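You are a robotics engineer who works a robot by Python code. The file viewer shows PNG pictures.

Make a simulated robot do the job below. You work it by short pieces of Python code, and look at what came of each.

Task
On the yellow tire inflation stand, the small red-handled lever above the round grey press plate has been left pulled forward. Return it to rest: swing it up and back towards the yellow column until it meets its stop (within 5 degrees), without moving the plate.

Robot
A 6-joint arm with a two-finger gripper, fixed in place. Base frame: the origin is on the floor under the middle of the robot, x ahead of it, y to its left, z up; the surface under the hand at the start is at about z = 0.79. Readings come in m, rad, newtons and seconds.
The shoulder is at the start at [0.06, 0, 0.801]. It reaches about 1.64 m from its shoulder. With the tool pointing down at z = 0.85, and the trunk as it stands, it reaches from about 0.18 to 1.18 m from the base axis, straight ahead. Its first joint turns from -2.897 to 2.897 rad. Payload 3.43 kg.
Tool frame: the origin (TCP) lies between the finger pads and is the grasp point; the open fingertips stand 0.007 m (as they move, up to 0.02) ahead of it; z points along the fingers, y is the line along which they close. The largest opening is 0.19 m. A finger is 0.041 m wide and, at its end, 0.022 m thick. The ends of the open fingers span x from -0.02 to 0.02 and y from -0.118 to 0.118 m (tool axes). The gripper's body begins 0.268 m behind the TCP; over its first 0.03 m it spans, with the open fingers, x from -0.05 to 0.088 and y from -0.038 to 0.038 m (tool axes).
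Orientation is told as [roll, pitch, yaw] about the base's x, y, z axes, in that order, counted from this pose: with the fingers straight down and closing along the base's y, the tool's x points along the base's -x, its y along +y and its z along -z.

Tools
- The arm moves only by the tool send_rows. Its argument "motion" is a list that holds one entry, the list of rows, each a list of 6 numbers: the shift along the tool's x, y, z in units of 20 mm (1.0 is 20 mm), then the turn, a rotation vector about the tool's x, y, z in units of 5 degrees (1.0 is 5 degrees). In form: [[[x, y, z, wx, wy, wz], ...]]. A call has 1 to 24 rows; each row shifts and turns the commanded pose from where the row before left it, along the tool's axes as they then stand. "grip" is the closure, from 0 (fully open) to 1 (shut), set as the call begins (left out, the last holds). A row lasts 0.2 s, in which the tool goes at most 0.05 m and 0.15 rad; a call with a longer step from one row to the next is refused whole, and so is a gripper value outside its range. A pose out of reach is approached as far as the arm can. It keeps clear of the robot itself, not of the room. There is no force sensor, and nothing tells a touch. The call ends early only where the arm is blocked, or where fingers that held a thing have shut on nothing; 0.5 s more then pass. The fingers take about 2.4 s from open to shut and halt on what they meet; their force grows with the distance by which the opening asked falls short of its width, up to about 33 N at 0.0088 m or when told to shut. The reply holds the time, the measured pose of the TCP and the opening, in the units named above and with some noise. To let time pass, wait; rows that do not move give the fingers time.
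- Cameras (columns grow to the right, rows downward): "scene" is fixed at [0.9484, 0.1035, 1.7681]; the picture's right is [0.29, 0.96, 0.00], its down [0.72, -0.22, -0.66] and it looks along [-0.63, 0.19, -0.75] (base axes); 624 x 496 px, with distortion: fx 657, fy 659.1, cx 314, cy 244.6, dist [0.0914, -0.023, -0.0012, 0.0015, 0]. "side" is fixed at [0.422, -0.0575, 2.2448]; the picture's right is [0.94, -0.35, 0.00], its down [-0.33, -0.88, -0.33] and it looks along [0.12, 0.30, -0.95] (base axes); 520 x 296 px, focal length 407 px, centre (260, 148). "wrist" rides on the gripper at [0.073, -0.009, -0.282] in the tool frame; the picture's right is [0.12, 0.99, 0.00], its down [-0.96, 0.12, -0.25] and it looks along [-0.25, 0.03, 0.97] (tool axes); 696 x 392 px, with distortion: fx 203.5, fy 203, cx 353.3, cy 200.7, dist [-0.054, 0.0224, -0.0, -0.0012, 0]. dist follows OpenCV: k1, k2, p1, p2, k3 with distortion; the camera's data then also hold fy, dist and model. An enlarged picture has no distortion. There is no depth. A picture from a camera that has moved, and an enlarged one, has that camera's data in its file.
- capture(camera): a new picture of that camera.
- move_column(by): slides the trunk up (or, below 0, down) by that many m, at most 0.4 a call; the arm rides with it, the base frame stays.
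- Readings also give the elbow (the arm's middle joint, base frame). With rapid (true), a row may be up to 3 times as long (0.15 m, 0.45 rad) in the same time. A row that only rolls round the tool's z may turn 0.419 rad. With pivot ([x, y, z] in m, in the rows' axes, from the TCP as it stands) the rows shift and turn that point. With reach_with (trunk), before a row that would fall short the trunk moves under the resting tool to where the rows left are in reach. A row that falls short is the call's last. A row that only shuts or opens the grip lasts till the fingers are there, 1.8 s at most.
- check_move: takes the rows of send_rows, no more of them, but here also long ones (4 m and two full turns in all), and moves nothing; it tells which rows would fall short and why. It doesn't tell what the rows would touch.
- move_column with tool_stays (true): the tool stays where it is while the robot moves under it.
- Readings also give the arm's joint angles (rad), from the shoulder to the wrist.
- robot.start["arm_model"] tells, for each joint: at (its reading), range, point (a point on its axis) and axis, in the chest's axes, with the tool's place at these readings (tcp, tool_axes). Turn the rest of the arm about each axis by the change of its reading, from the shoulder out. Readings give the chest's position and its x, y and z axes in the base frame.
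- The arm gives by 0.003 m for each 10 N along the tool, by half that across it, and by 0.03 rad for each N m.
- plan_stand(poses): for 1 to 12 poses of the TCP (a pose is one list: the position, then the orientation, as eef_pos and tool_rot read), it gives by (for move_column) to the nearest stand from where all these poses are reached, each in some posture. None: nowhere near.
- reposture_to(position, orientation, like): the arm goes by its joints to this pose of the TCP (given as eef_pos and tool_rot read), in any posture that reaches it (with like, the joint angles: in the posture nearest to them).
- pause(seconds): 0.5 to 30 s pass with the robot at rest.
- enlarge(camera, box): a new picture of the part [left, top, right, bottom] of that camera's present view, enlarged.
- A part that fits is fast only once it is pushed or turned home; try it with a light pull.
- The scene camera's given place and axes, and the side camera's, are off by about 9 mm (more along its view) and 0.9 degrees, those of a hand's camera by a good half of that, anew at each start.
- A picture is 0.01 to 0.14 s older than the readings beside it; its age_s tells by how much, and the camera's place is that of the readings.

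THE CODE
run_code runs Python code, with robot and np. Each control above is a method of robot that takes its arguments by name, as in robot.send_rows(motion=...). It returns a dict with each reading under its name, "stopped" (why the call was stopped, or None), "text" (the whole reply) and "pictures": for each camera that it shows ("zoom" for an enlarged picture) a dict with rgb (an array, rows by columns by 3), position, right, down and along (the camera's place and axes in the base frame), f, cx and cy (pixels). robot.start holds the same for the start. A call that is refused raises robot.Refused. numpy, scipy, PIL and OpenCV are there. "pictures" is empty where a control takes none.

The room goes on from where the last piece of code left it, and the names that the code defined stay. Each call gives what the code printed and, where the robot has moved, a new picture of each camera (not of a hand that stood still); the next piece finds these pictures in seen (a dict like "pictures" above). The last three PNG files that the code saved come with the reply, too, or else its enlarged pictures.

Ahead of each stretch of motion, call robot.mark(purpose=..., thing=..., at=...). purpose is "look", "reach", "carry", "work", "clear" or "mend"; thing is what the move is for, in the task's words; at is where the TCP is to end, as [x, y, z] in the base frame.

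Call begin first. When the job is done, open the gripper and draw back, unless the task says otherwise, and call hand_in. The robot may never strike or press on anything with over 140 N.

Request:
begin()

```text
The code runs in /workdir/runs/start0.
clock: 0.0
eef_pos: [0.5293, 0.2586, 1.3266]
tool_rot: [-0.001, -0.001, 0.0]
width: 0.1902
joint angles: [-0.503, 0.044, 0.0, 1.141, 0.0, 1.957, 0.503]
elbow: [0.1295, 0.038, 1.5062]
trunk travel left (down, up): [-0.176, 0.064]
chest position: [0.0002, -0.0005, 0.8009]
chest axes: [[1.0, -0.0002, 0.0], [0.0002, 1.0, -0.0001], [0.0, 0.0001, 1.0]]
at 0 s; pictures: scene, wrist, side
```

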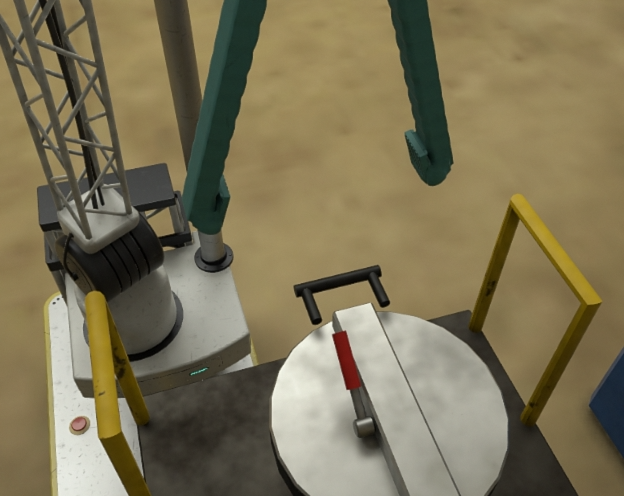

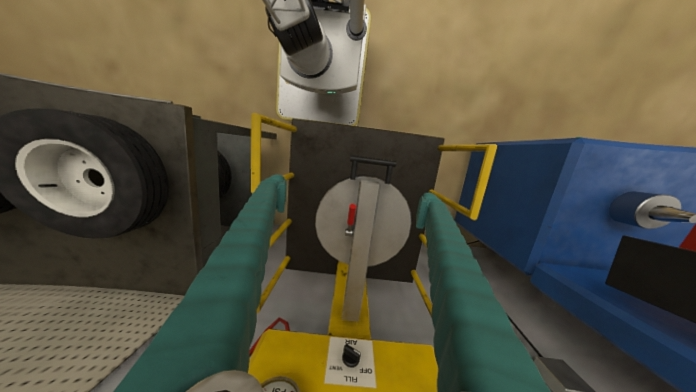

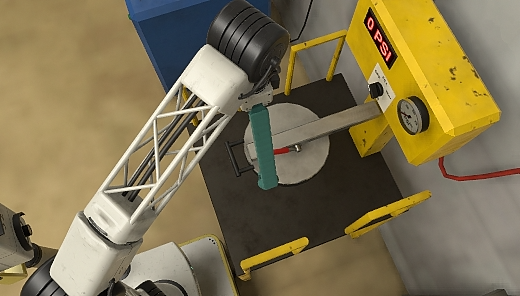

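```python
import json
for k,v in robot.start.items():
    if k!='pictures': print(k, v)
for c,p in robot.start['pictures'].items():
    print(c,{k:(v if k!='rgb' else v.shape) for k,v in p.items()})
z1=robot.enlarge(camera='scene',box=[290,290,430,460])
z2=robot.enlarge(camera='side',box=[255,120,335,180])
z3=robot.enlarge(camera='wrist',box=[315,180,395,255])
for z in (z1,z2,z3):
    print(z['text']); print({k:(v if k!='rgb' else v.shape) for k,v in z['pictures']['zoom'].items()})
```

```text
stopped None
text clock: 0.0
eef_pos: [0.5293, 0.2586, 1.3266]
tool_rot: [-0.001, -0.001, 0.0]
width: 0.1902
joint angles: [-0.503, 0.044, 0.0, 1.141, 0.0, 1.957, 0.503]
elbow: [0.1295, 0.038, 1.5062]
trunk travel left (down, up): [-0.176, 0.064]
chest position: [0.0002, -0.0005, 0.8009]
chest axes: [[1.0, -0.0002, 0.0], [0.0002, 1.0, -0.0001], [0.0, 0.0001, 1.0]]
clock 0.0
eef_pos [0.5293, 0.2586, 1.3266]
tool_rot [-0.001, -0.001, 0.0]
width 0.1902
joint angles [-0.503, 0.044, 0.0, 1.141, 0.0, 1.957, 0.503]
elbow [0.1295, 0.038, 1.5062]
trunk travel left (down, up) [-0.176, 0.064]
chest position [0.0002, -0.0005, 0.8009]
chest axes [[1.0, -0.0002, 0.0], [0.0002, 1.0, -0.0001], [0.0, 0.0001, 1.0]]
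arm_model {'at': [-0.503, 0.04398, 0.0, 1.14197, 0.0, 1.95564, 0.50318], 'range': [[-2.86234, 2.86234], [-1.46608, 2.05949], [0.0, 0.0], [0.03491, 2.56563], [-2.86234, 2.86234], [-2.00713, 2.00713], [-3.00197, 3.00197]], 'point': [[0.06, -0.0001, -0.2143], [0.06, -0.0001, 0.0001], [0.0681, 0.0044, 0.2122], [0.1288, 0.0377, 0.7049], [0.2463, 0.1023, 0.8106], [0.5293, 0.258, 0.9415], [0.5293, 0.258, 0.8715]], 'axis': [[0.0, 0.0001, -1.0], [-0.4821, 0.8761, 0.0001], [0.0, 0.0, 0.0], [-0.4821, 0.8761, 0.0001], [0.812, 0.4468, 0.3755], [-0.482, 0.8761, 0.0], [0.0001, 0.0001, -1.0]], 'slides': [False, False, False, False, False, False, False], 'tcp': [0.5293, 0.258, 0.5265], 'tool_axes': [[-1.0, 0.0003, -0.0001], [0.0003, 1.0, 0.0001], [0.0001, 0.0001, -1.0]]}
scene {'position': array([0.9484, 0.1035, 1.7681]), 'right': array([0.2948, 0.9556, 0.    ]), 'down': array([ 0.7172, -0.2213, -0.6608]), 'along': array([-0.6314,  0.1948, -0.7505]), 'f': 657.0, 'cx': 314.0, 'cy': 244.6, 'fy': 659.1, 'dist': array([ 0.0914, -0.023 , -0.0012,  0.0015,  0.    ]), 'model': 'radial', 'age_s': 0.081, 'rgb': (496, 624, 3)}
wrist {'position': array([0.4543, 0.2484, 1.6088]), 'right': array([-0.1191,  0.9928, -0.0013]), 'down': array([0.9617, 0.1157, 0.2483]), 'along': array([ 0.2467,  0.0284, -0.9687]), 'f': 203.5, 'cx': 353.3, 'cy': 200.7, 'fy': 203.0, 'dist': array([-0.054 ,  0.0224, -0.    , -0.0012,  0.    ]), 'model': 'radial', 'age_s': 0.022, 'rgb': (392, 696, 3)}
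side {'position': array([ 0.422 , -0.0575,  2.2448]), 'right': array([ 0.9353, -0.3539,  0.    ]), 'down': array([-0.3346, -0.8843, -0.3256]), 'along': array([ 0.1152,  0.3045, -0.9455]), 'f': 406.6, 'cx': 260.0, 'cy': 148.0, 'age_s': 0.054, 'rgb': (296, 520, 3)}
2.96 times; it has an f, cx and cy of its own
{'position': array([0.9484, 0.1035, 1.7681]), 'right': array([0.2948, 0.9556, 0.    ]), 'down': array([ 0.7172, -0.2213, -0.6608]), 'along': array([-0.6314,  0.1948, -0.7505]), 'f': 1943.8, 'cx': 176.4, 'cy': -133.6, 'age_s': 0.081, 'rgb': (497, 624, 3)}
4.93 times; it has an f, cx and cy of its own
{'position': array([ 0.422 , -0.0575,  2.2448]), 'right': array([ 0.9353, -0.3539,  0.    ]), 'down': array([-0.3346, -0.8843, -0.3256]), 'along': array([ 0.1152,  0.3045, -0.9455]), 'f': 2006.0, 'cx': 87.3, 'cy': 138.1, 'age_s': 0.054, 'rgb': (296, 520, 3)}
5.15 times; it has an f, cx and cy of its own
{'position': array([0.4543, 0.2484, 1.6088]), 'right': array([-0.1191,  0.9928, -0.0013]), 'down': array([0.9617, 0.1157, 0.2483]), 'along': array([ 0.2467,  0.0284, -0.9687]), 'f': 1048.7, 'cx': 338.8, 'cy': 107.1, 'age_s': 0.022, 'rgb': (390, 696, 3)}
at 0 s; pictures: 002_zoom.png, 003_zoom.png, 004_zoom.png
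```

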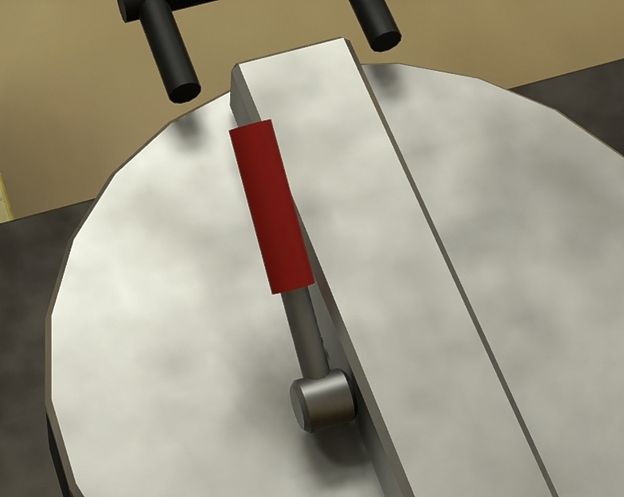

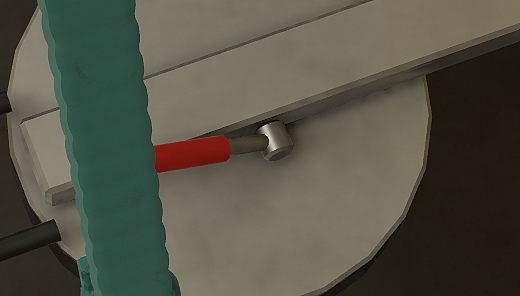

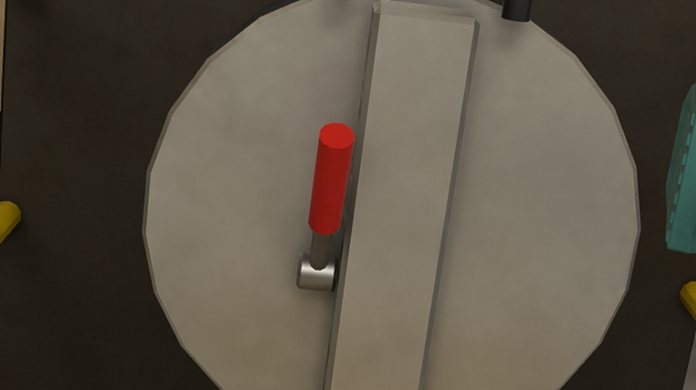

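```python
import cv2
from PIL import Image
from scipy.spatial.transform import Rotation as Rot
def ray(p,u,v):
    if 'dist' in p and p.get('dist') is not None:
        K=np.array([[p['f'],0,p['cx']],[0,p.get('fy',p['f']),p['cy']],[0,0,1.]])
        x,y=cv2.undistortPoints(np.array([[[u,v]]],float),K,np.array(p['dist']))[0,0]
    else:
        x=(u-p['cx'])/p['f']; y=(v-p['cy'])/p['f']
    d=p['along']+x*p['right']+y*p['down']
    return np.array(p['position']),d/np.linalg.norm(d)
def proj(p,X):
    X=np.array(X,float)-p['position']
    c=np.array([X@p['right'],X@p['down'],X@p['along']])
    if 'dist' in p and p.get('dist') is not None:
        K=np.array([[p['f'],0,p['cx']],[0,p.get('fy',p['f']),p['cy']],[0,0,1.]])
        return cv2.projectPoints(c[None],np.zeros(3),np.zeros(3),K,np.array(p['dist']))[0][0,0]
    return np.array([p['cx']+p['f']*c[0]/c[2],p['cy']+p['f']*c[1]/c[2]])
def tri(rs):
    A=np.zeros((3,3));b=np.zeros(3)
    for o,d in rs:
        M=np.eye(3)-np.outer(d,d);A+=M;b+=M@o
    X=np.linalg.solve(A,b)
    return X,[round(float(np.linalg.norm(np.cross(X-o,d))),4) for o,d in rs]
np.set_printoptions(precision=4,suppress=True)
S,D,W=[z['pictures']['zoom'] for z in (z1,z2,z3)]
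P0=robot.start['pictures']
print('hub',tri([ray(S,325,400),ray(D,275,140),ray(W,317,272)]), tri([ray(S,325,400),ray(W,317,272)]))
print('red low',tri([ray(S,293,288),ray(D,229,148),ray(W,324,222)]),tri([ray(S,293,288),ray(W,324,222)]))
print('red top',tri([ray(S,251,125),ray(W,337,136)]))
print('beam corner L',tri([ray(S,239,64),ray(W,381,12)]))
print('beam corner R',tri([ray(S,344,39),ray(W,474,23)]))
for c,b in (('scene',[0,0,624,496]),('side',[200,0,520,296]),('wrist',[220,100,520,392])):
    z=robot.enlarge(camera=c,box=b); globals()['Z'+c]=z['pictures']['zoom']
```

```text
hub (array([0.6625, 0.2575, 1.1224]), [0.0103, 0.0058, 0.0046]) (array([0.663 , 0.2549, 1.1198]), [0.0074, 0.0074])
red low (array([0.629 , 0.2566, 1.1446]), [0.0105, 0.0055, 0.0052]) (array([0.6281, 0.2544, 1.1409]), [0.0077, 0.0077])
red top (array([0.5766, 0.2546, 1.172 ]), [0.0075, 0.0075])
beam corner L (array([0.526 , 0.2681, 1.1371]), [0.008, 0.008])
beam corner R (array([0.5262, 0.3115, 1.1373]), [0.0071, 0.0071])
at 0 s; pictures: 005_zoom.png, 006_zoom.png, 007_zoom.png
```

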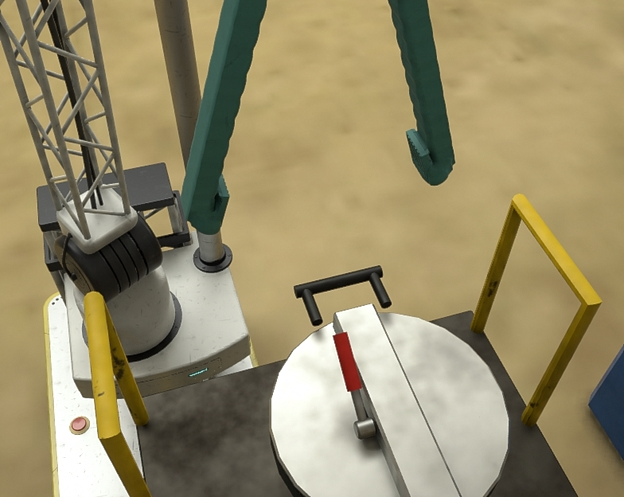

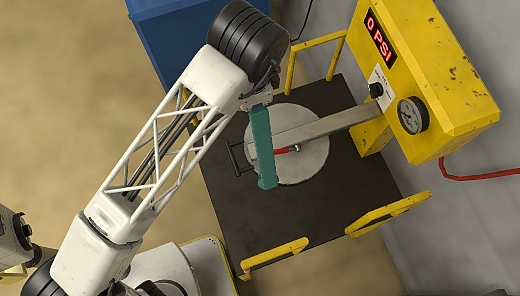

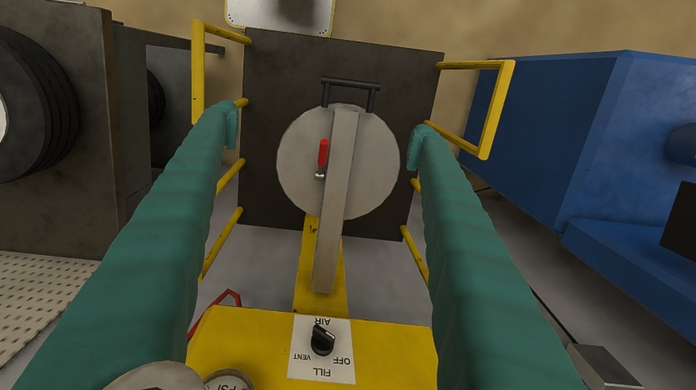

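```python
Zs2=robot.enlarge(camera='scene',box=[160,100,470,260])['pictures']['zoom']
Zd2=robot.enlarge(camera='side',box=[300,0,520,180])['pictures']['zoom']
Zw2=robot.enlarge(camera='wrist',box=[250,270,460,392])['pictures']['zoom']
```

```text
at 0 s; pictures: 008_zoom.png, 009_zoom.png, 010_zoom.png
```

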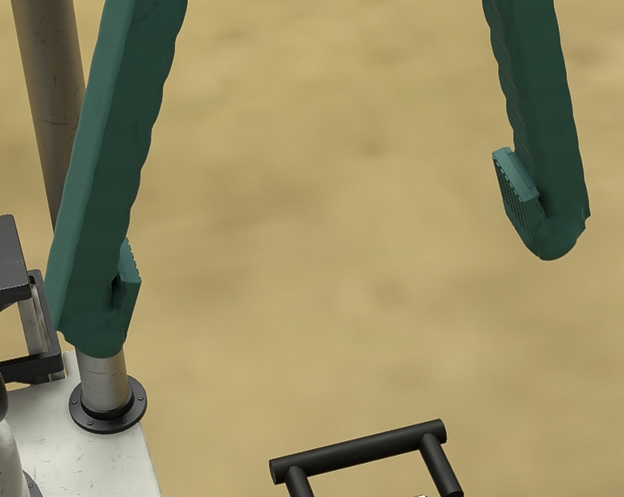

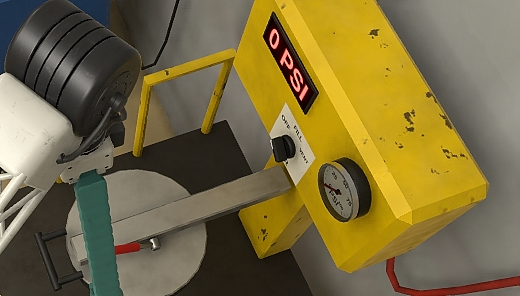

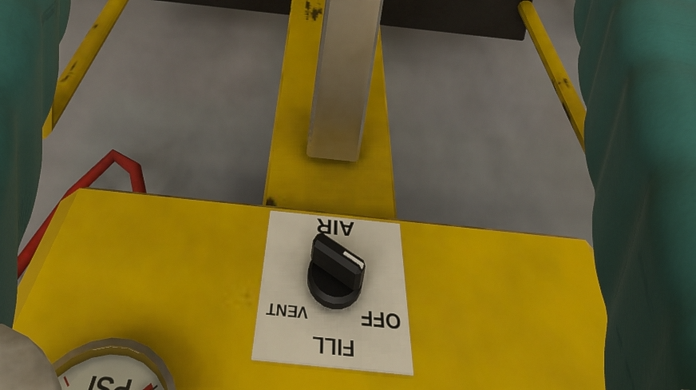

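```python
Zs3=robot.enlarge(camera='scene',box=[260,180,624,496])['pictures']['zoom']
Zd3=robot.enlarge(camera='side',box=[200,20,380,200])['pictures']['zoom']
Zw3=robot.enlarge(camera='wrist',box=[240,105,510,260])['pictures']['zoom']
```

```text
at 0 s; pictures: 011_zoom.png, 012_zoom.png, 013_zoom.png
```

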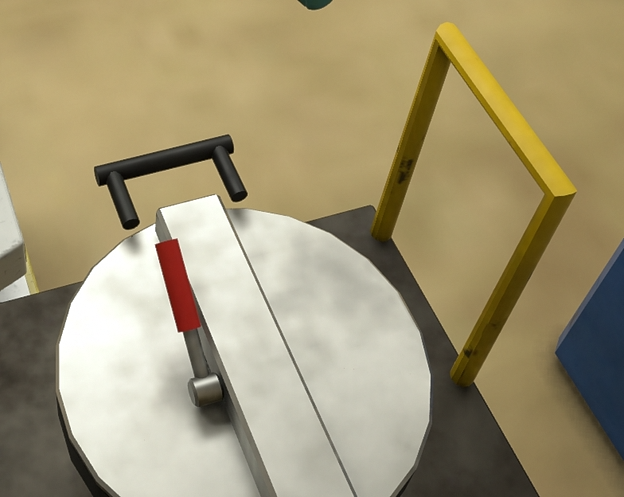

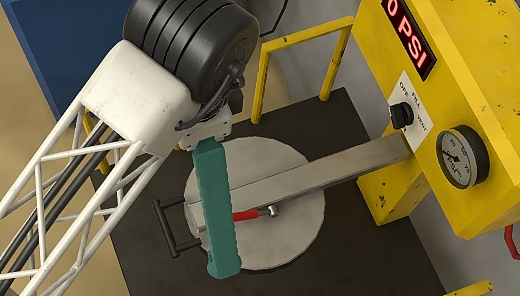

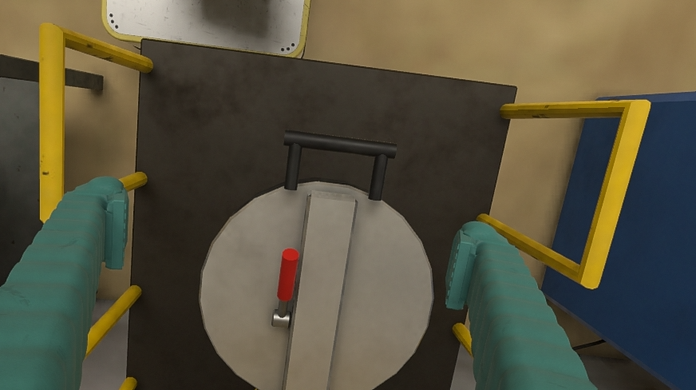

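```python
def zoom(cam,u,v,w=None):
    Wd,H={'scene':(624,496),'side':(520,296),'wrist':(696,392)}[cam]
    w=w or Wd/6; h=w*H/Wd
    l=int(np.clip(u-w/2,0,Wd-w)); t=int(np.clip(v-h/2,0,H-h))
    return robot.enlarge(camera=cam,box=[l,t,int(l+w),int(t+h)])['pictures']['zoom']
FsL=zoom('scene',210,203); FsR=zoom('scene',428,155)
FwL=zoom('wrist',275,197); FwR=zoom('wrist',428,212)
Image.fromarray(np.hstack([FsL['rgb'],FsR['rgb']])).save('a.png')
Image.fromarray(np.hstack([FwL['rgb'],FwR['rgb']])).save('b.png')
Fd=zoom('side',262,172)
Image.fromarray(Fd['rgb']).save('c.png')
```

```text
at 0 s; pictures: a.png, b.png, c.png
```

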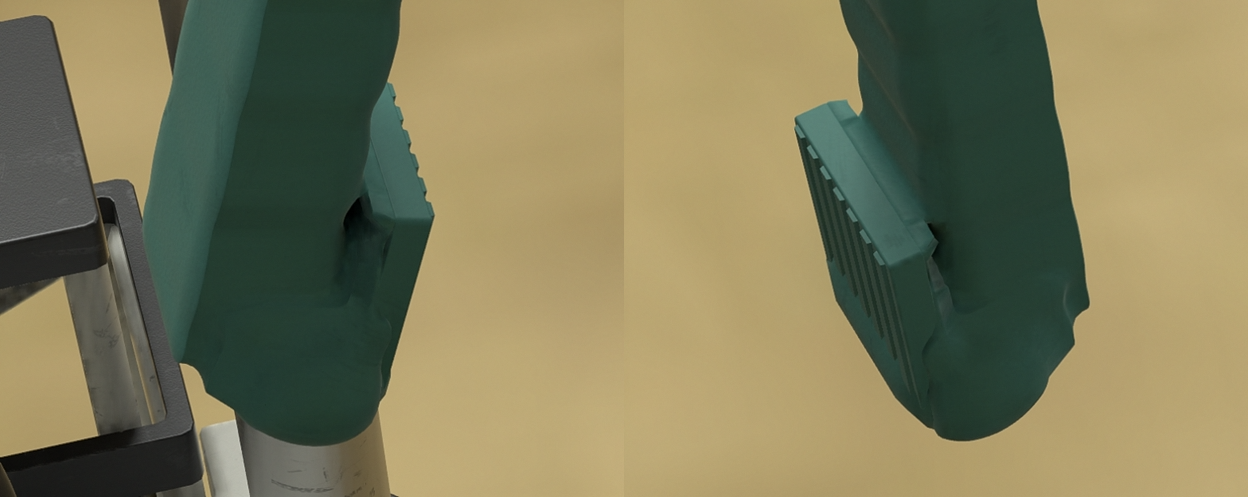

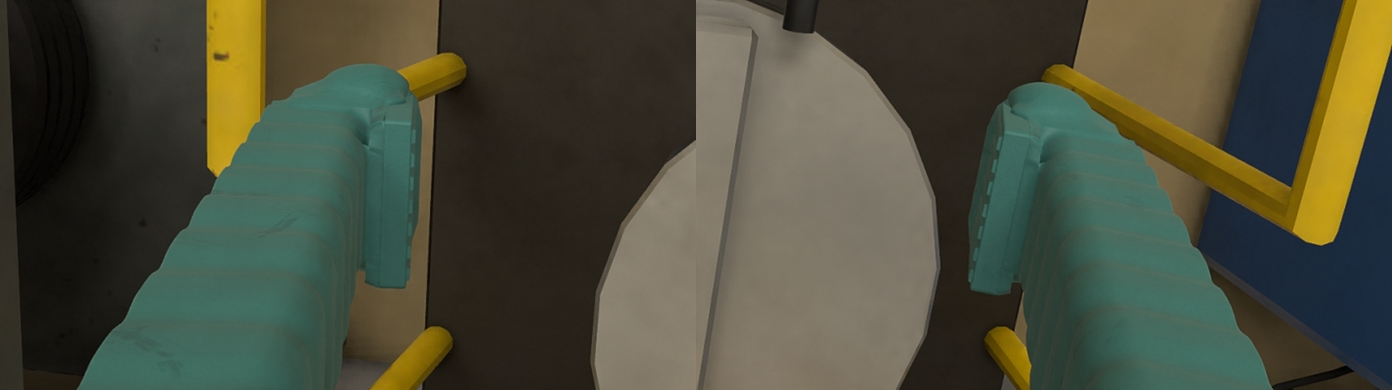

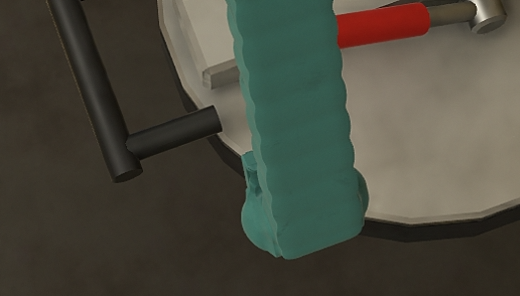

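```python
from scipy.optimize import least_squares
R0=np.diag([-1.,1,-1])
def toolR(r): return Rot.from_euler('xyz',r).as_matrix()@R0
Pd=P0['side']
obs={
'hub':[('s',S,325,400),('d',D,275,140),('w',W,317,272)],
'redlow':[('s',S,293,288),('d',D,229,148),('w',W,324,222)],
'redtop':[('s',S,251,125),('w',W,337,136)],
'beamL':[('s',S,239,64),('w',W,381,12)],
'beamR':[('s',S,344,39),('w',W,474,23)],
'tabNL':[('s',Zs3,373,206),('w',Zw3,517,86)],
'foot1':[('s',Zs3,381,236),('w',Zw3,505,112)],
'foot2':[('s',Zs3,461,379),('w',Zw3,482,221)],
'top1':[('s',Zs3,446,27),('w',Zw3,643,103)],
'top2':[('s',Zs3,565,192),('w',Zw3,591,284)],
'hL':[('s',Zs3,97,176),('w',Zw3,285,137),('d',Fd,127,175)],
'hR':[('s',Zs3,231,143),('w',Zw3,396,152),('d',Zd3,156,200)],
'pegL':[('s',S,184,92),('w',Zw3,291,187),('d',Fd,218,118)],
'pegR':[('s',S,385,41),('w',FwR,102,29)],
'tabNR':[('w',Zw3,142,39),('d',Pd,240,286)],
'lab1':[('w',Zw2,413,376),('d',Zd2,285,103)],
'lab2':[('w',Zw2,251,360),('d',Zd2,315,158)],
'lab3':[('w',Zw2,270,211),('d',Zd2,297,186)],
'lab4':[('w',Zw2,400,223),('d',Zd2,270,134)],
'tabFL':[('w',Zw2,525,40),('d',Zd3,344,87)],
}
del obs['tabNR']
T0=np.array(robot.start['eef_pos']);RT0=toolR(robot.start['tool_rot'])
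pads=[((-1,-1),[('s',FsL,434,215),('w',FwL,406,287)]),((1,-1),[('s',FsL,391,84),('w',FwL,411,124)]),
((-1,1),[('s',FsR,262,266),('w',FwR,276,290)]),((1,1),[('s',FsR,171,119),('w',FwR,307,134)])]
def corr(p,e):
    Rc=np.array([p['right'],p['down'],p['along']]).T
    q=dict(p); q['position']=p['position']+Rc@e[:3]
    R2=Rc@Rot.from_rotvec(e[3:]).as_matrix()
    q['right'],q['down'],q['along']=R2.T
    return q
sig={'s':np.array([.006,.006,.009,.01,.01,.01]),'d':np.array([.006,.006,.009,.01,.01,.01]),'w':np.array([.003,.003,.005,.006,.006,.006])}
fn={'s':657,'d':407,'w':203.5}; sp={'s':.6,'d':.5,'w':.35}
def solve(obs):
    names=list(obs)
    X0=[tri([ray(p,u,v) for c,p,u,v in obs[n]])[0] for n in names]
    x0=np.concatenate([np.zeros(18),[.02,.096,.03],np.ravel(X0)])
    def res(x):
        E={'s':x[:6],'d':x[6:12],'w':x[12:18]};a,b,c_=x[18:21];r=[]
        for k in E: r+=list(E[k]/sig[k])
        r+=[(b-.096)/.001]
        for (sx,sy),oo in pads:
            X=T0+RT0@np.array([sx*a,sy*b,-c_])
            for c,p,u,v in oo: r+=list((proj(corr(p,E[c]),X)-[u,v])*fn[c]/p['f']/sp[c])
        for i,n in enumerate(names):
            for c,p,u,v in obs[n]: r+=list((proj(corr(p,E[c]),x[21+3*i:24+3*i])-[u,v])*fn[c]/p['f']/sp[c])
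        return np.array(r)
    s=least_squares(res,x0,loss='soft_l1',x_scale=.01)
    x=s.x;sd=np.sqrt(np.diag(np.linalg.inv(s.jac.T@s.jac)))
    print('cost',s.cost,len(s.fun)-len(x),'pad',x[18:21])
    E={'s':x[:6],'d':x[6:12],'w':x[12:18]};print(E)
    X={n:x[21+3*i:24+3*i] for i,n in enumerate(names)}
    for i,n in enumerate(names): print(n,X[n],sd[21+3*i:24+3*i])
    return E,X
E,X=solve(obs)
d=X['redtop']-X['hub'];print(np.linalg.norm(d),np.degrees(np.arctan2(d[2],-d[0])))
```

```text
cost 25.074203533837697 43 pad [0.0184 0.0896 0.0268]
{'s': array([ 0.0133,  0.0097, -0.0024, -0.0066,  0.0072, -0.0013]), 'd': array([ 0.0009,  0.0054, -0.0064,  0.0009,  0.0043, -0.0131]), 'w': array([ 0.004 ,  0.0026,  0.0002,  0.0031, -0.0056, -0.0037])}
hub [0.6741 0.2643 1.0998] [0.0027 0.0013 0.0111]
redlow [0.6386 0.2636 1.1214] [0.0022 0.0012 0.0107]
redtop [0.5852 0.2641 1.152 ] [0.0015 0.0011 0.0102]
beamL [0.5325 0.2784 1.1138] [0.0015 0.0013 0.0109]
beamR [0.5325 0.3237 1.1127] [0.0016 0.0017 0.011 ]
tabNL [0.3652 0.6107 0.7531] [0.0058 0.0092 0.0215]
foot1 [0.4085 0.5988 0.7571] [0.005  0.0087 0.0209]
foot2 [0.5942 0.5985 0.7588] [0.0037 0.0081 0.0197]
top1 [0.4016 0.5989 1.0891] [0.0033 0.0068 0.0123]
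top2 [0.5957 0.5989 1.0888] [0.0021 0.0063 0.0117]
hL [0.4784 0.2446 1.0992] [0.0019 0.0013 0.0111]
hR [0.4792 0.3579 1.1005] [0.0019 0.0022 0.0113]
pegL [0.5285 0.2567 1.0977] [0.0016 0.0013 0.0111]
pegR [0.5296 0.3447 1.099 ] [0.0016 0.002  0.0112]
lab1 [0.9064 0.3514 1.3206] [0.0069 0.0021 0.0083]
lab2 [0.9089 0.248  1.3191] [0.0065 0.0013 0.0082]
lab3 [0.9134 0.2476 1.2111] [0.0067 0.0016 0.0099]
lab4 [0.9126 0.3534 1.2104] [0.0071 0.0024 0.0102]
tabFL [1.0314 0.603  0.776 ] [0.0138 0.0109 0.0261]
0.10300723316919316 30.388747130938746
at 0 s; pictures: none, as the robot has not moved
```

```python
def Rp(p,yaw=0): return Rot.from_euler('z',yaw).as_matrix()@Rot.from_euler('y',-np.radians(p)).as_matrix()@R0
cmd=[np.array([0.5293,0.258,1.327]),Rp(0)]
def rows_for(poses,start=None):
    P,R=start or cmd; rows=[]
    for Q,S_ in poses:
        rows.append([float(x) for x in np.r_[R.T@(Q-P)/.02,np.degrees(Rot.from_matrix(R.T@S_).as_rotvec())/5]])
        P,R=Q,S_
    return rows
def line(Q,S_,n,start=None):
    P,R=start or cmd; w=Rot.from_matrix(R.T@S_).as_rotvec(); out=[]
    for i in range(1,n+1):
        s=.5-.5*np.cos(np.pi*i/n)
        out.append((P+s*(np.array(Q)-P),R@Rot.from_rotvec(s*w).as_matrix()))
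    return out
def go(poses,**k):
    global cmd
    r=robot.send_rows(motion=[rows_for(poses)],**k)
    cmd=[poses[-1][0].copy(),poses[-1][1].copy()]
    print(r['text']);print('stopped',r['stopped'],'cmd',cmd[0],'err',np.array(r['eef_pos'])-cmd[0],'roterr',Rot.from_matrix(toolR(r['tool_rot'])@cmd[1].T).as_rotvec())
    return r
pre=np.array([0.538,0.263,1.205])
print(Rp(50)[:,2])
path=line(pre,Rp(50),12)
H=np.array([.67,.263,1.11])
arc=[(H+.097*np.array([-np.cos(np.radians(a)),0,np.sin(np.radians(a))]),Rp(max(80-a,-5))) for a in (33,45,60,75,90,105,120)]
print(robot.check_move(motion=[rows_for(path+arc)])['text'])
print('box top front corner', [ (lambda o,d:o+d*(x-o[0])/d[0])(*ray(corr(Zd2,E['d']),397,218)) for x in (.88,.89,.90)])
```

```text
[ 0.766   0.     -0.6428]
every row is in reach
box top front corner [array([0.88  , 0.0842, 1.4858]), array([0.89  , 0.0874, 1.4692]), array([0.9   , 0.0907, 1.4526])]
at 0 s; pictures: scene, wrist, side
```

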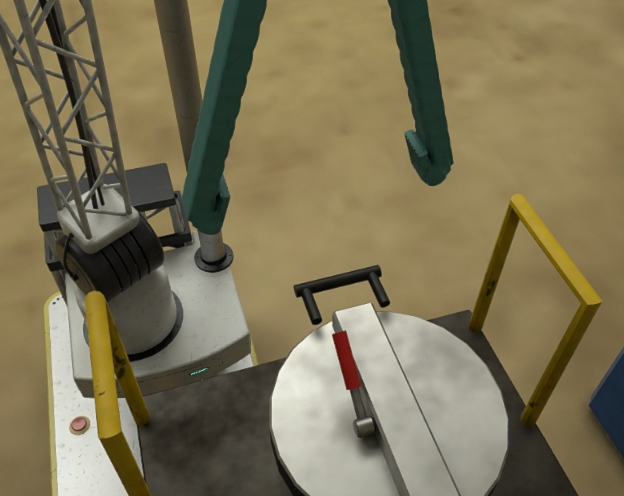

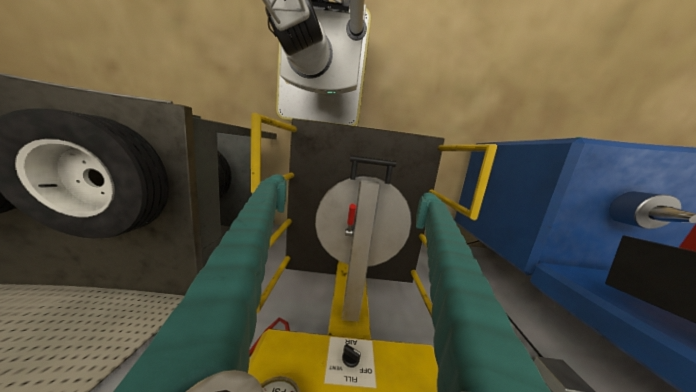

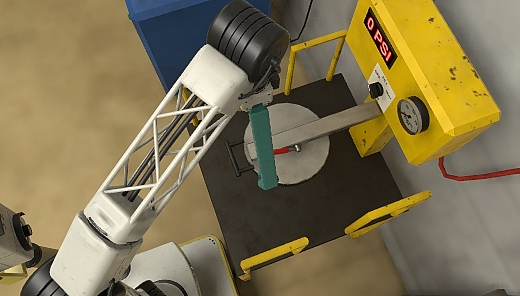

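```python
robot.mark(purpose='reach',thing='red-handled lever',at=pre.tolist())
r1=go(path,grip=0.72)
S1=robot.enlarge(camera='scene',box=[270,230,430,460])['pictures']['zoom']
D1=robot.enlarge(camera='side',box=[235,120,335,180])['pictures']['zoom']
W1=zoom('wrist',352,205)
```

```text
clock: 2.8
eef_pos: [0.5384, 0.2642, 1.2053]
tool_rot: [-0.007, -0.879, 0.004]
width: 0.0532
joint angles: [-1.031, -0.361, 0.0, 2.042, -0.841, 1.094, 1.293]
elbow: [-0.0467, -0.1766, 1.4808]
joints allow a turn about the tool's z of: [1.745, -4.189]
trunk travel left (down, up): [-0.176, 0.064]
chest position: [0.0002, -0.0005, 0.8009]
chest axes: [[1.0, 0.0, -0.0001], [0.0, 1.0, -0.0001], [0.0001, 0.0001, 1.0]]
stopped None cmd [0.538 0.263 1.205] err [0.0004 0.0012 0.0003] roterr [-0.0045 -0.0063 -0.0014]
at 3 s; pictures: scene, wrist, side, 022_zoom.png, 023_zoom.png, 024_zoom.png
```

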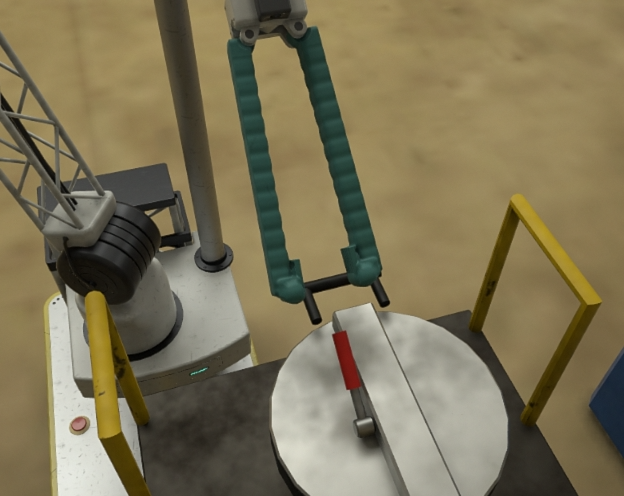

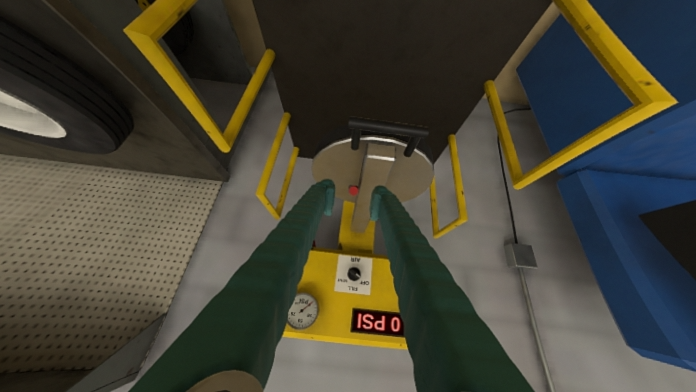

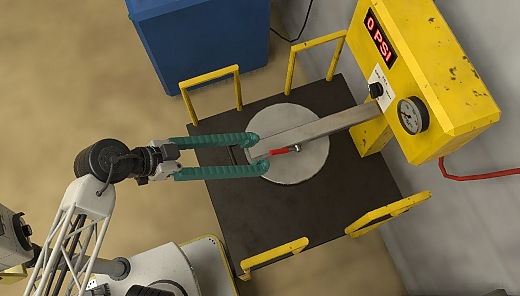

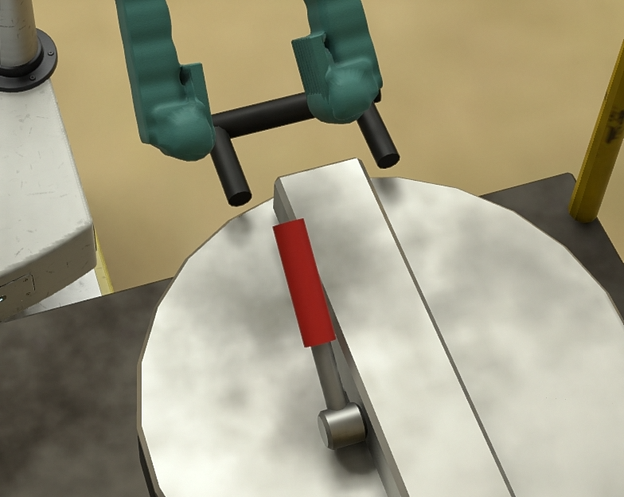

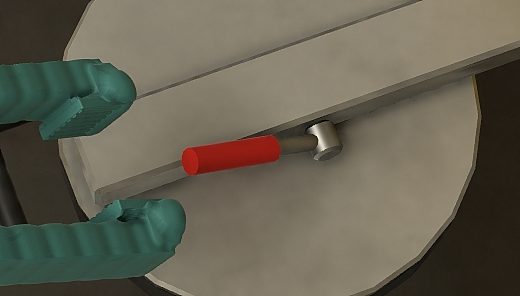

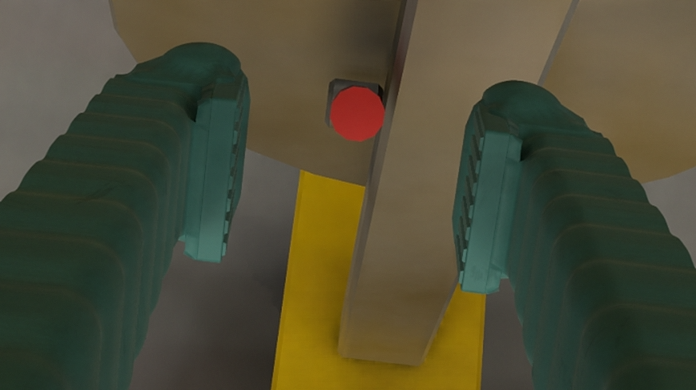

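```python
W1b=zoom('wrist',385,145)
W1c=zoom('wrist',353,272)
S1b=zoom('scene',326,275)
```

```text
at 3 s; pictures: 026_zoom.png, 027_zoom.png, 028_zoom.png
```

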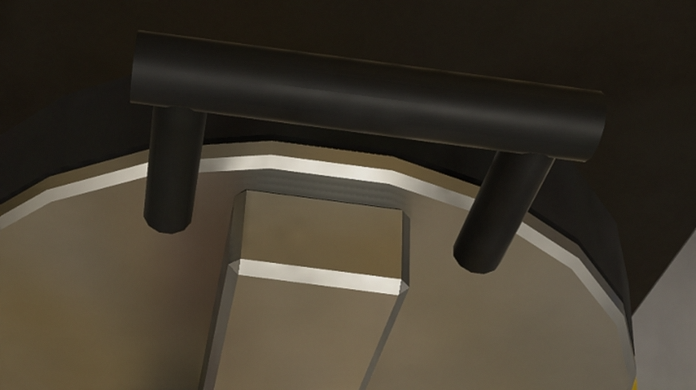

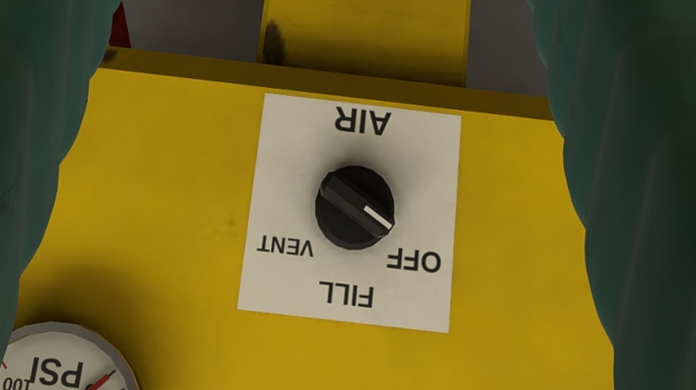

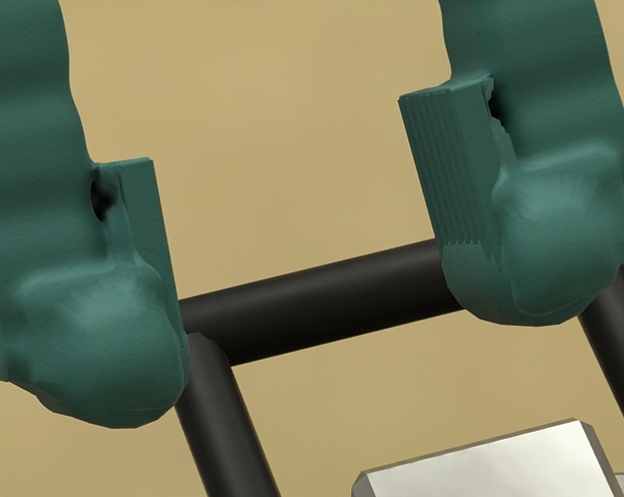

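```python
Pw1=r1['pictures']['wrist']
obs['redtop']+=[('w',W1,357,114),('d',D1,190,161)]
obs['hub']+=[('w',W1,355,106)]
obs['beamL']=[('s',S1b,367,474),('w',W,381,13),('w',W1b,238,275)]
obs['beamR']=[('s',S1b,580,421),('w',W,474,24),('w',W1b,399,294)]
obs['hL']+=[('w',W1b,134,67)];obs['hR']+=[('w',W1b,596,126)]
obs['pegL']+=[('w',W1b,168,214)];obs['pegR']+=[('w',W1b,477,253)]
obs['lab1']+=[('w',W1c,449,333)];obs['lab2']+=[('w',W1c,238,309)];obs['lab3']+=[('w',W1c,264,93)];obs['lab4']+=[('w',W1c,461,116)]
obs['top1']+=[('w',Pw1,672,102)];obs['top2']+=[('w',Pw1,516,187)];obs['foot2']+=[('w',Pw1,489,85)]
T1=np.array(r1['eef_pos']);RT1=toolR(r1['tool_rot'])
padsets=[(T0,RT0,pads),(T1,RT1,[((-1,-1),[('s',S1b,153,158),('w',W1,222,262)]),((1,-1),[('w',W1,240,99)]),((-1,1),[('s',S1b,449,86),('w',W1,461,290)]),((1,1),[('s',S1b,398,98),('w',W1,483,129)])])]
def solve(obs,padsets):
    names=list(obs);m=len(padsets);o=19+2*m
    X0=[tri([ray(p,u,v) for c,p,u,v in obs[n]])[0] for n in names]
    x0=np.concatenate([np.zeros(18),[.019],[.09,.03]+[.025,.02]*(m-1),np.ravel(X0)])
    def res(x):
        E={'s':x[:6],'d':x[6:12],'w':x[12:18]};a=x[18];r=[]
        for k in E: r+=list(E[k]/sig[k])
        for j,(T,RT,pp) in enumerate(padsets):
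            b,c_=x[19+2*j:21+2*j]
            for (sx,sy),oo in pp:
                X=T+RT@np.array([sx*a,sy*b,-c_])
                for c,p,u,v in oo: r+=list((proj(corr(p,E[c]),X)-[u,v])*fn[c]/p['f']/sp[c])
        for i,n in enumerate(names):
            for c,p,u,v in obs[n]: r+=list((proj(corr(p,E[c]),x[o+3*i:o+3+3*i])-[u,v])*fn[c]/p['f']/sp[c]/(3 if n[:3] in('top','foo') else 1))
        return np.array(r)
    s=least_squares(res,x0,loss='soft_l1',f_scale=2,x_scale=.01)
    x=s.x;sd=np.sqrt(np.diag(np.linalg.inv(s.jac.T@s.jac)))
    print('cost',s.cost,len(s.fun)-len(x),'pad',x[18:o])
    E={'s':x[:6],'d':x[6:12],'w':x[12:18]};print(E)
    X={n:x[o+3*i:o+3+3*i] for i,n in enumerate(names)}
    for i,n in enumerate(names): print(n,X[n],sd[o+3*i:o+3+3*i])
    return E,X
E,X=solve(obs,padsets)
d=X['redtop']-X['hub'];print(np.linalg.norm(d),np.degrees(np.arctan2(d[2],-d[0])))
print('grip dia',54/W1['f']*((X['redtop']-W1['position'])@W1['along']), 42.5/S['f']*((X['redtop']-S['position'])@S['along']))
```

```text
Traceback (most recent call last):
  File "code10", line 2, in <module>
    Pw1=r1['pictures']['wrist']
        ~~~~~~~~~~~~~~^^^^^^^^^
KeyError: 'wrist'
at 3 s; pictures: none, as the robot has not moved
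```

```python
Pw1=robot.capture(camera='wrist')['pictures']['wrist']
obs['redtop']+=[('w',W1,357,114),('d',D1,190,161)]
obs['hub']+=[('w',W1,355,106)]
obs['beamL']=[('s',S1b,367,474),('w',W,381,13),('w',W1b,238,275)]
obs['beamR']=[('s',S1b,580,421),('w',W,474,24),('w',W1b,399,294)]
obs['hL']+=[('w',W1b,134,67)];obs['hR']+=[('w',W1b,596,126)]
obs['pegL']+=[('w',W1b,168,214)];obs['pegR']+=[('w',W1b,477,253)]
obs['lab1']+=[('w',W1c,449,333)];obs['lab2']+=[('w',W1c,238,309)];obs['lab3']+=[('w',W1c,264,93)];obs['lab4']+=[('w',W1c,461,116)]
obs['top1']+=[('w',Pw1,672,102)];obs['top2']+=[('w',Pw1,516,187)];obs['foot2']+=[('w',Pw1,489,85)]
T1=np.array(r1['eef_pos']);RT1=toolR(r1['tool_rot'])
padsets=[(T0,RT0,pads),(T1,RT1,[((-1,-1),[('s',S1b,153,158),('w',W1,222,262)]),((1,-1),[('w',W1,240,99)]),((-1,1),[('s',S1b,449,86),('w',W1,461,290)]),((1,1),[('s',S1b,398,98),('w',W1,483,129)])])]
def solve(obs,padsets):
    names=list(obs);m=len(padsets);o=19+2*m
    X0=[tri([ray(p,u,v) for c,p,u,v in obs[n]])[0] for n in names]
    x0=np.concatenate([np.zeros(18),[.019],[.09,.03]+[.025,.02]*(m-1),np.ravel(X0)])
    def res(x):
        E={'s':x[:6],'d':x[6:12],'w':x[12:18]};a=x[18];r=[]
        for k in E: r+=list(E[k]/sig[k])
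        for j,(T,RT,pp) in enumerate(padsets):
            b,c_=x[19+2*j:21+2*j]
            for (sx,sy),oo in pp:
                X=T+RT@np.array([sx*a,sy*b,-c_])
                for c,p,u,v in oo: r+=list((proj(corr(p,E[c]),X)-[u,v])*fn[c]/p['f']/sp[c])
        for i,n in enumerate(names):
            for c,p,u,v in obs[n]: r+=list((proj(corr(p,E[c]),x[o+3*i:o+3+3*i])-[u,v])*fn[c]/p['f']/sp[c]/(3 if n[:3] in('top','foo') else 1))
        return np.array(r)
    s=least_squares(res,x0,loss='soft_l1',f_scale=2,x_scale=.01)
    x=s.x;sd=np.sqrt(np.diag(np.linalg.inv(s.jac.T@s.jac)))
    print('cost',s.cost,len(s.fun)-len(x),'pad',x[18:o])
    E={'s':x[:6],'d':x[6:12],'w':x[12:18]};print(E)
    X={n:x[o+3*i:o+3+3*i] for i,n in enumerate(names)}
    for i,n in enumerate(names): print(n,X[n],sd[o+3*i:o+3+3*i])
    return E,X
E,X=solve(obs,padsets)
d=X['redtop']-X['hub'];print(np.linalg.norm(d),np.degrees(np.arctan2(d[2],-d[0])))
print('grip dia',54/W1['f']*((X['redtop']-W1['position'])@W1['along']), 42.5/S['f']*((X['redtop']-S['position'])@S['along']))
```

```text
cost 45.880505037805136 86 pad [0.018  0.0863 0.0342 0.0265 0.0288]
{'s': array([ 0.0124,  0.0076,  0.0171,  0.0036,  0.0097, -0.0012]), 'd': array([ 0.0039,  0.004 ,  0.0064,  0.004 ,  0.0004, -0.0081]), 'w': array([ 0.0023,  0.0045,  0.0022,  0.0037, -0.0003, -0.0058])}
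hub [0.6671 0.2651 1.1189] [0.0014 0.0006 0.0011]
redlow [0.6332 0.2641 1.1397] [0.0013 0.0007 0.0016]
redtop [0.5817 0.2648 1.1684] [0.0011 0.0004 0.0008]
beamL [0.5316 0.2785 1.1334] [0.0011 0.0005 0.001 ]
beamR [0.5315 0.3219 1.133 ] [0.0011 0.0006 0.001 ]
tabNL [0.37   0.5967 0.7931] [0.0036 0.0037 0.0067]
foot1 [0.4113 0.5855 0.7964] [0.0052 0.0059 0.0117]
foot2 [0.5881 0.5872 0.7967] [0.003  0.0037 0.0055]
top1 [0.4036 0.5876 1.1099] [0.0019 0.0033 0.0023]
top2 [0.5923 0.5847 1.1089] [0.0019 0.003  0.0025]
hL [0.4792 0.2461 1.1192] [0.0012 0.0005 0.0012]
hR [0.4792 0.3551 1.1188] [0.0012 0.0008 0.0012]
pegL [0.5278 0.2578 1.1189] [0.0012 0.0005 0.0011]
pegR [0.5281 0.3423 1.1186] [0.0012 0.0008 0.0011]
lab1 [0.9034 0.3522 1.3217] [0.0021 0.0011 0.0019]
lab2 [0.9041 0.2499 1.3213] [0.002  0.0009 0.0019]
lab3 [0.9057 0.2495 1.2179] [0.0023 0.0009 0.0019]
lab4 [0.9045 0.3529 1.218 ] [0.0023 0.0012 0.002 ]
tabFL [1.0237 0.6022 0.7871] [0.0099 0.0077 0.0174]
0.09869199535994504 30.088696849978646
grip dia 0.01553979556709562 0.015590603336007387
at 3 s; pictures: none, as the robot has not moved
```

```python
H=np.array([.6672,.2645,1.119])
def lever_pose(a,p=None,r=.088,off=.003):
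    t=np.radians(a)
    return (H+r*np.array([-np.cos(t),0,np.sin(t)])+off*np.array([np.sin(t),0,np.cos(t)]),Rp(80-a if p is None else p))
Q,Rq=lever_pose(30); Q[1]=.264
robot.mark(purpose='reach',thing='red-handled lever',at=Q.tolist())
r2=go(line(Q,Rq,6),grip=0.80)
r3=go([(Q,Rq)],grip=0.9355)
S2=robot.enlarge(camera='scene',box=[290,290,430,460])['pictures']['zoom']
D2=robot.enlarge(camera='side',box=[235,120,335,180])['pictures']['zoom']
W2=zoom('wrist',352,200)
```

```text
clock: 4.5
eef_pos: [0.5921, 0.2615, 1.1658]
tool_rot: [-0.003, -0.869, 0.002]
width: 0.0381
joint angles: [-0.885, -0.311, 0.0, 2.082, -0.834, 0.929, 1.255]
elbow: [-0.0513, -0.1314, 1.4893]
joints allow a turn about the tool's z of: [1.745, -4.189]
trunk travel left (down, up): [-0.176, 0.064]
chest position: [0.0002, -0.0006, 0.8009]
chest axes: [[1.0, 0.0, 0.0], [0.0, 1.0, 0.0], [0.0, 0.0, 1.0]]
stopped None cmd [0.5925 0.264  1.1656] err [-0.0004 -0.0025  0.0002] roterr [-0.0019  0.0037 -0.0003]
clock: 5.6
eef_pos: [0.5914, 0.2645, 1.1664]
tool_rot: [-0.001, -0.869, 0.002]
width: 0.0146
joint angles: [-0.887, -0.311, 0.0, 2.082, -0.834, 0.927, 1.257]
elbow: [-0.0482, -0.1298, 1.4928]
joints allow a turn about the tool's z of: [1.745, -4.189]
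trunk travel left (down, up): [-0.176, 0.064]
chest position: [0.0003, -0.0005, 0.8009]
chest axes: [[1.0, 0.0004, -0.0001], [-0.0004, 1.0, -0.0002], [0.0001, 0.0002, 1.0]]
stopped None cmd [0.5925 0.264  1.1656] err [-0.0011  0.0005  0.0008] roterr [-0.0006  0.0037  0.0012]
at 6 s; pictures: scene, wrist, side, 032_zoom.png, 033_zoom.png, 034_zoom.png
```

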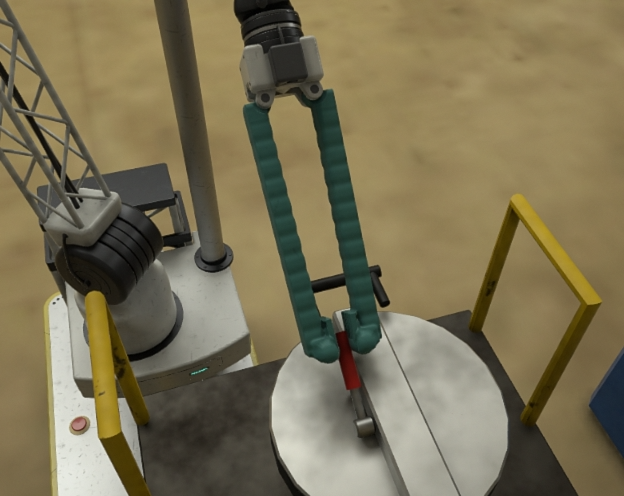

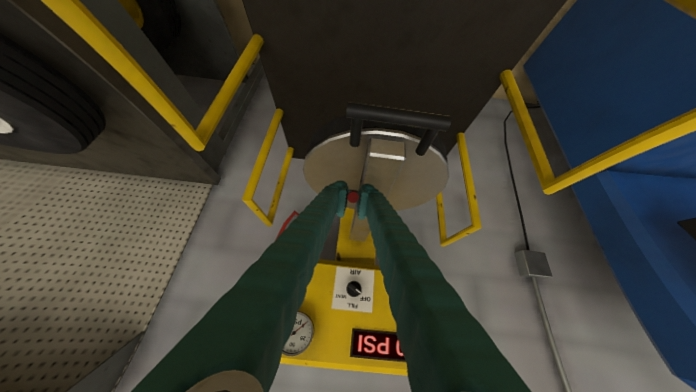

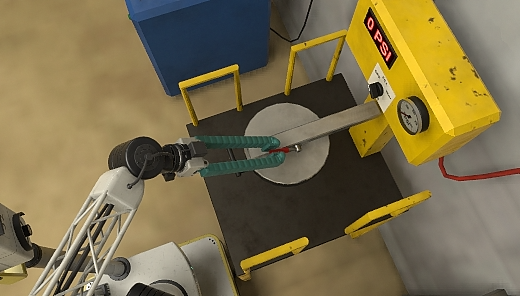

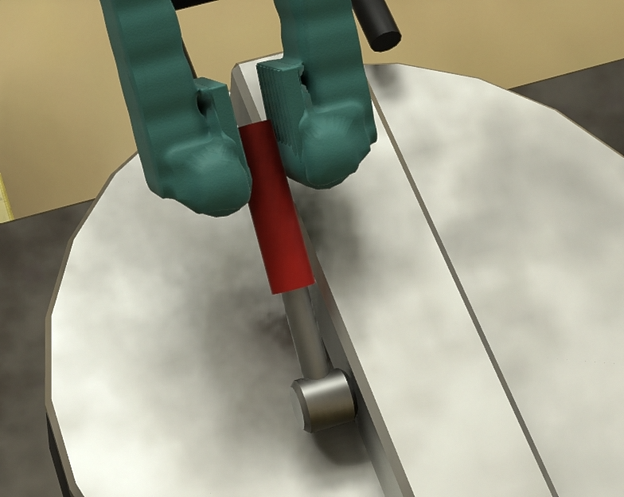

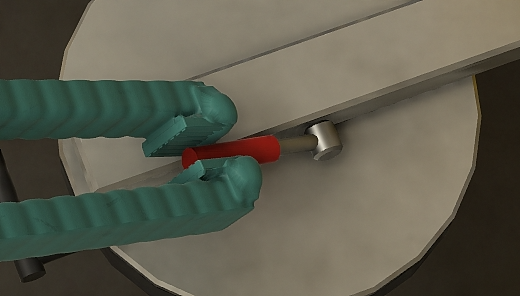

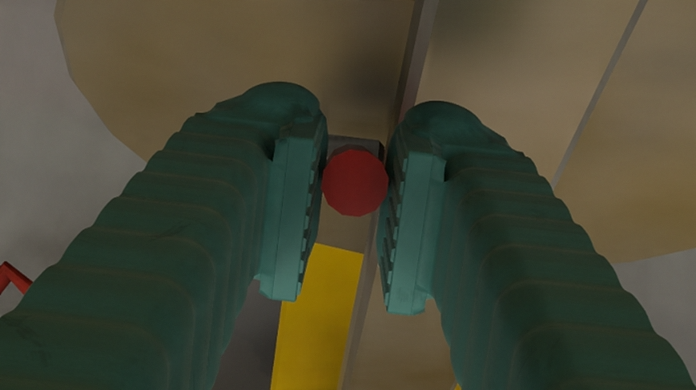

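```python
def arcp(a0,a1,n,pf=None):
    out=[]
    for i in range(1,n+1):
        a=a0+(a1-a0)*(.5-.5*np.cos(np.pi*i/n)); out.append(lever_pose(a,None if pf is None else pf(a)))
    return out
def ang(p,k,u,v):
    o,d=ray(corr(p,E[k]),u,v);P=o+d*(.2648-o[1])/d[1]-H
    return np.degrees(np.arctan2(P[2],-P[0])),np.hypot(P[0],P[2])
def shots(angles):
    s=robot.enlarge(camera='scene',box=[290,300,430,460])['pictures']['zoom']
    d=zoom('side',292,150); w=zoom('wrist',352,200)
    for p,k,nm in ((s,'s','a'),(d,'d','b'),(w,'w','c')):
        im=np.ascontiguousarray(p['rgb']).copy()
        for a in angles:
            for r in (.04,.0987):
                u,v=proj(corr(p,E[k]),H+[0,.0003,0]+r*np.array([-np.cos(np.radians(a)),0,np.sin(np.radians(a))]))
                cv2.circle(im,(int(round(u)),int(round(v))),2,(0,255,255),-1)
                if r>.05: cv2.putText(im,str(a),(int(u)+4,int(v)-3),0,.35,(255,255,0),1)
        Image.fromarray(im).save(nm+'.png')
    return s,d,w
pa=arcp(30,65,10)
robot.mark(purpose='work',thing='red-handled lever',at=pa[-1][0].tolist())
r4=go(pa)
S4,D4,W4=shots([30,55,65,75,90])
```

```text
clock: 7.9
eef_pos: [0.6313, 0.2631, 1.2019]
tool_rot: [0.006, -0.255, 0.002]
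width: 0.0146
joint angles: [-0.511, -0.026, 0.0, 1.508, -0.12, 1.433, 0.51]
elbow: [0.0853, 0.0131, 1.5083]
joints allow a turn about the tool's z of: [2.443, -3.491]
trunk travel left (down, up): [-0.176, 0.064]
chest position: [0.0002, -0.0006, 0.8009]
chest axes: [[1.0, -0.0001, 0.0], [0.0001, 1.0, 0.0], [0.0, 0.0, 1.0]]
stopped None cmd [0.6327 0.2645 1.2   ] err [-0.0014 -0.0014  0.0019] roterr [0.0058 0.0068 0.0035]
at 8 s; pictures: scene, wrist, side, a.png, b.png, c.png
```

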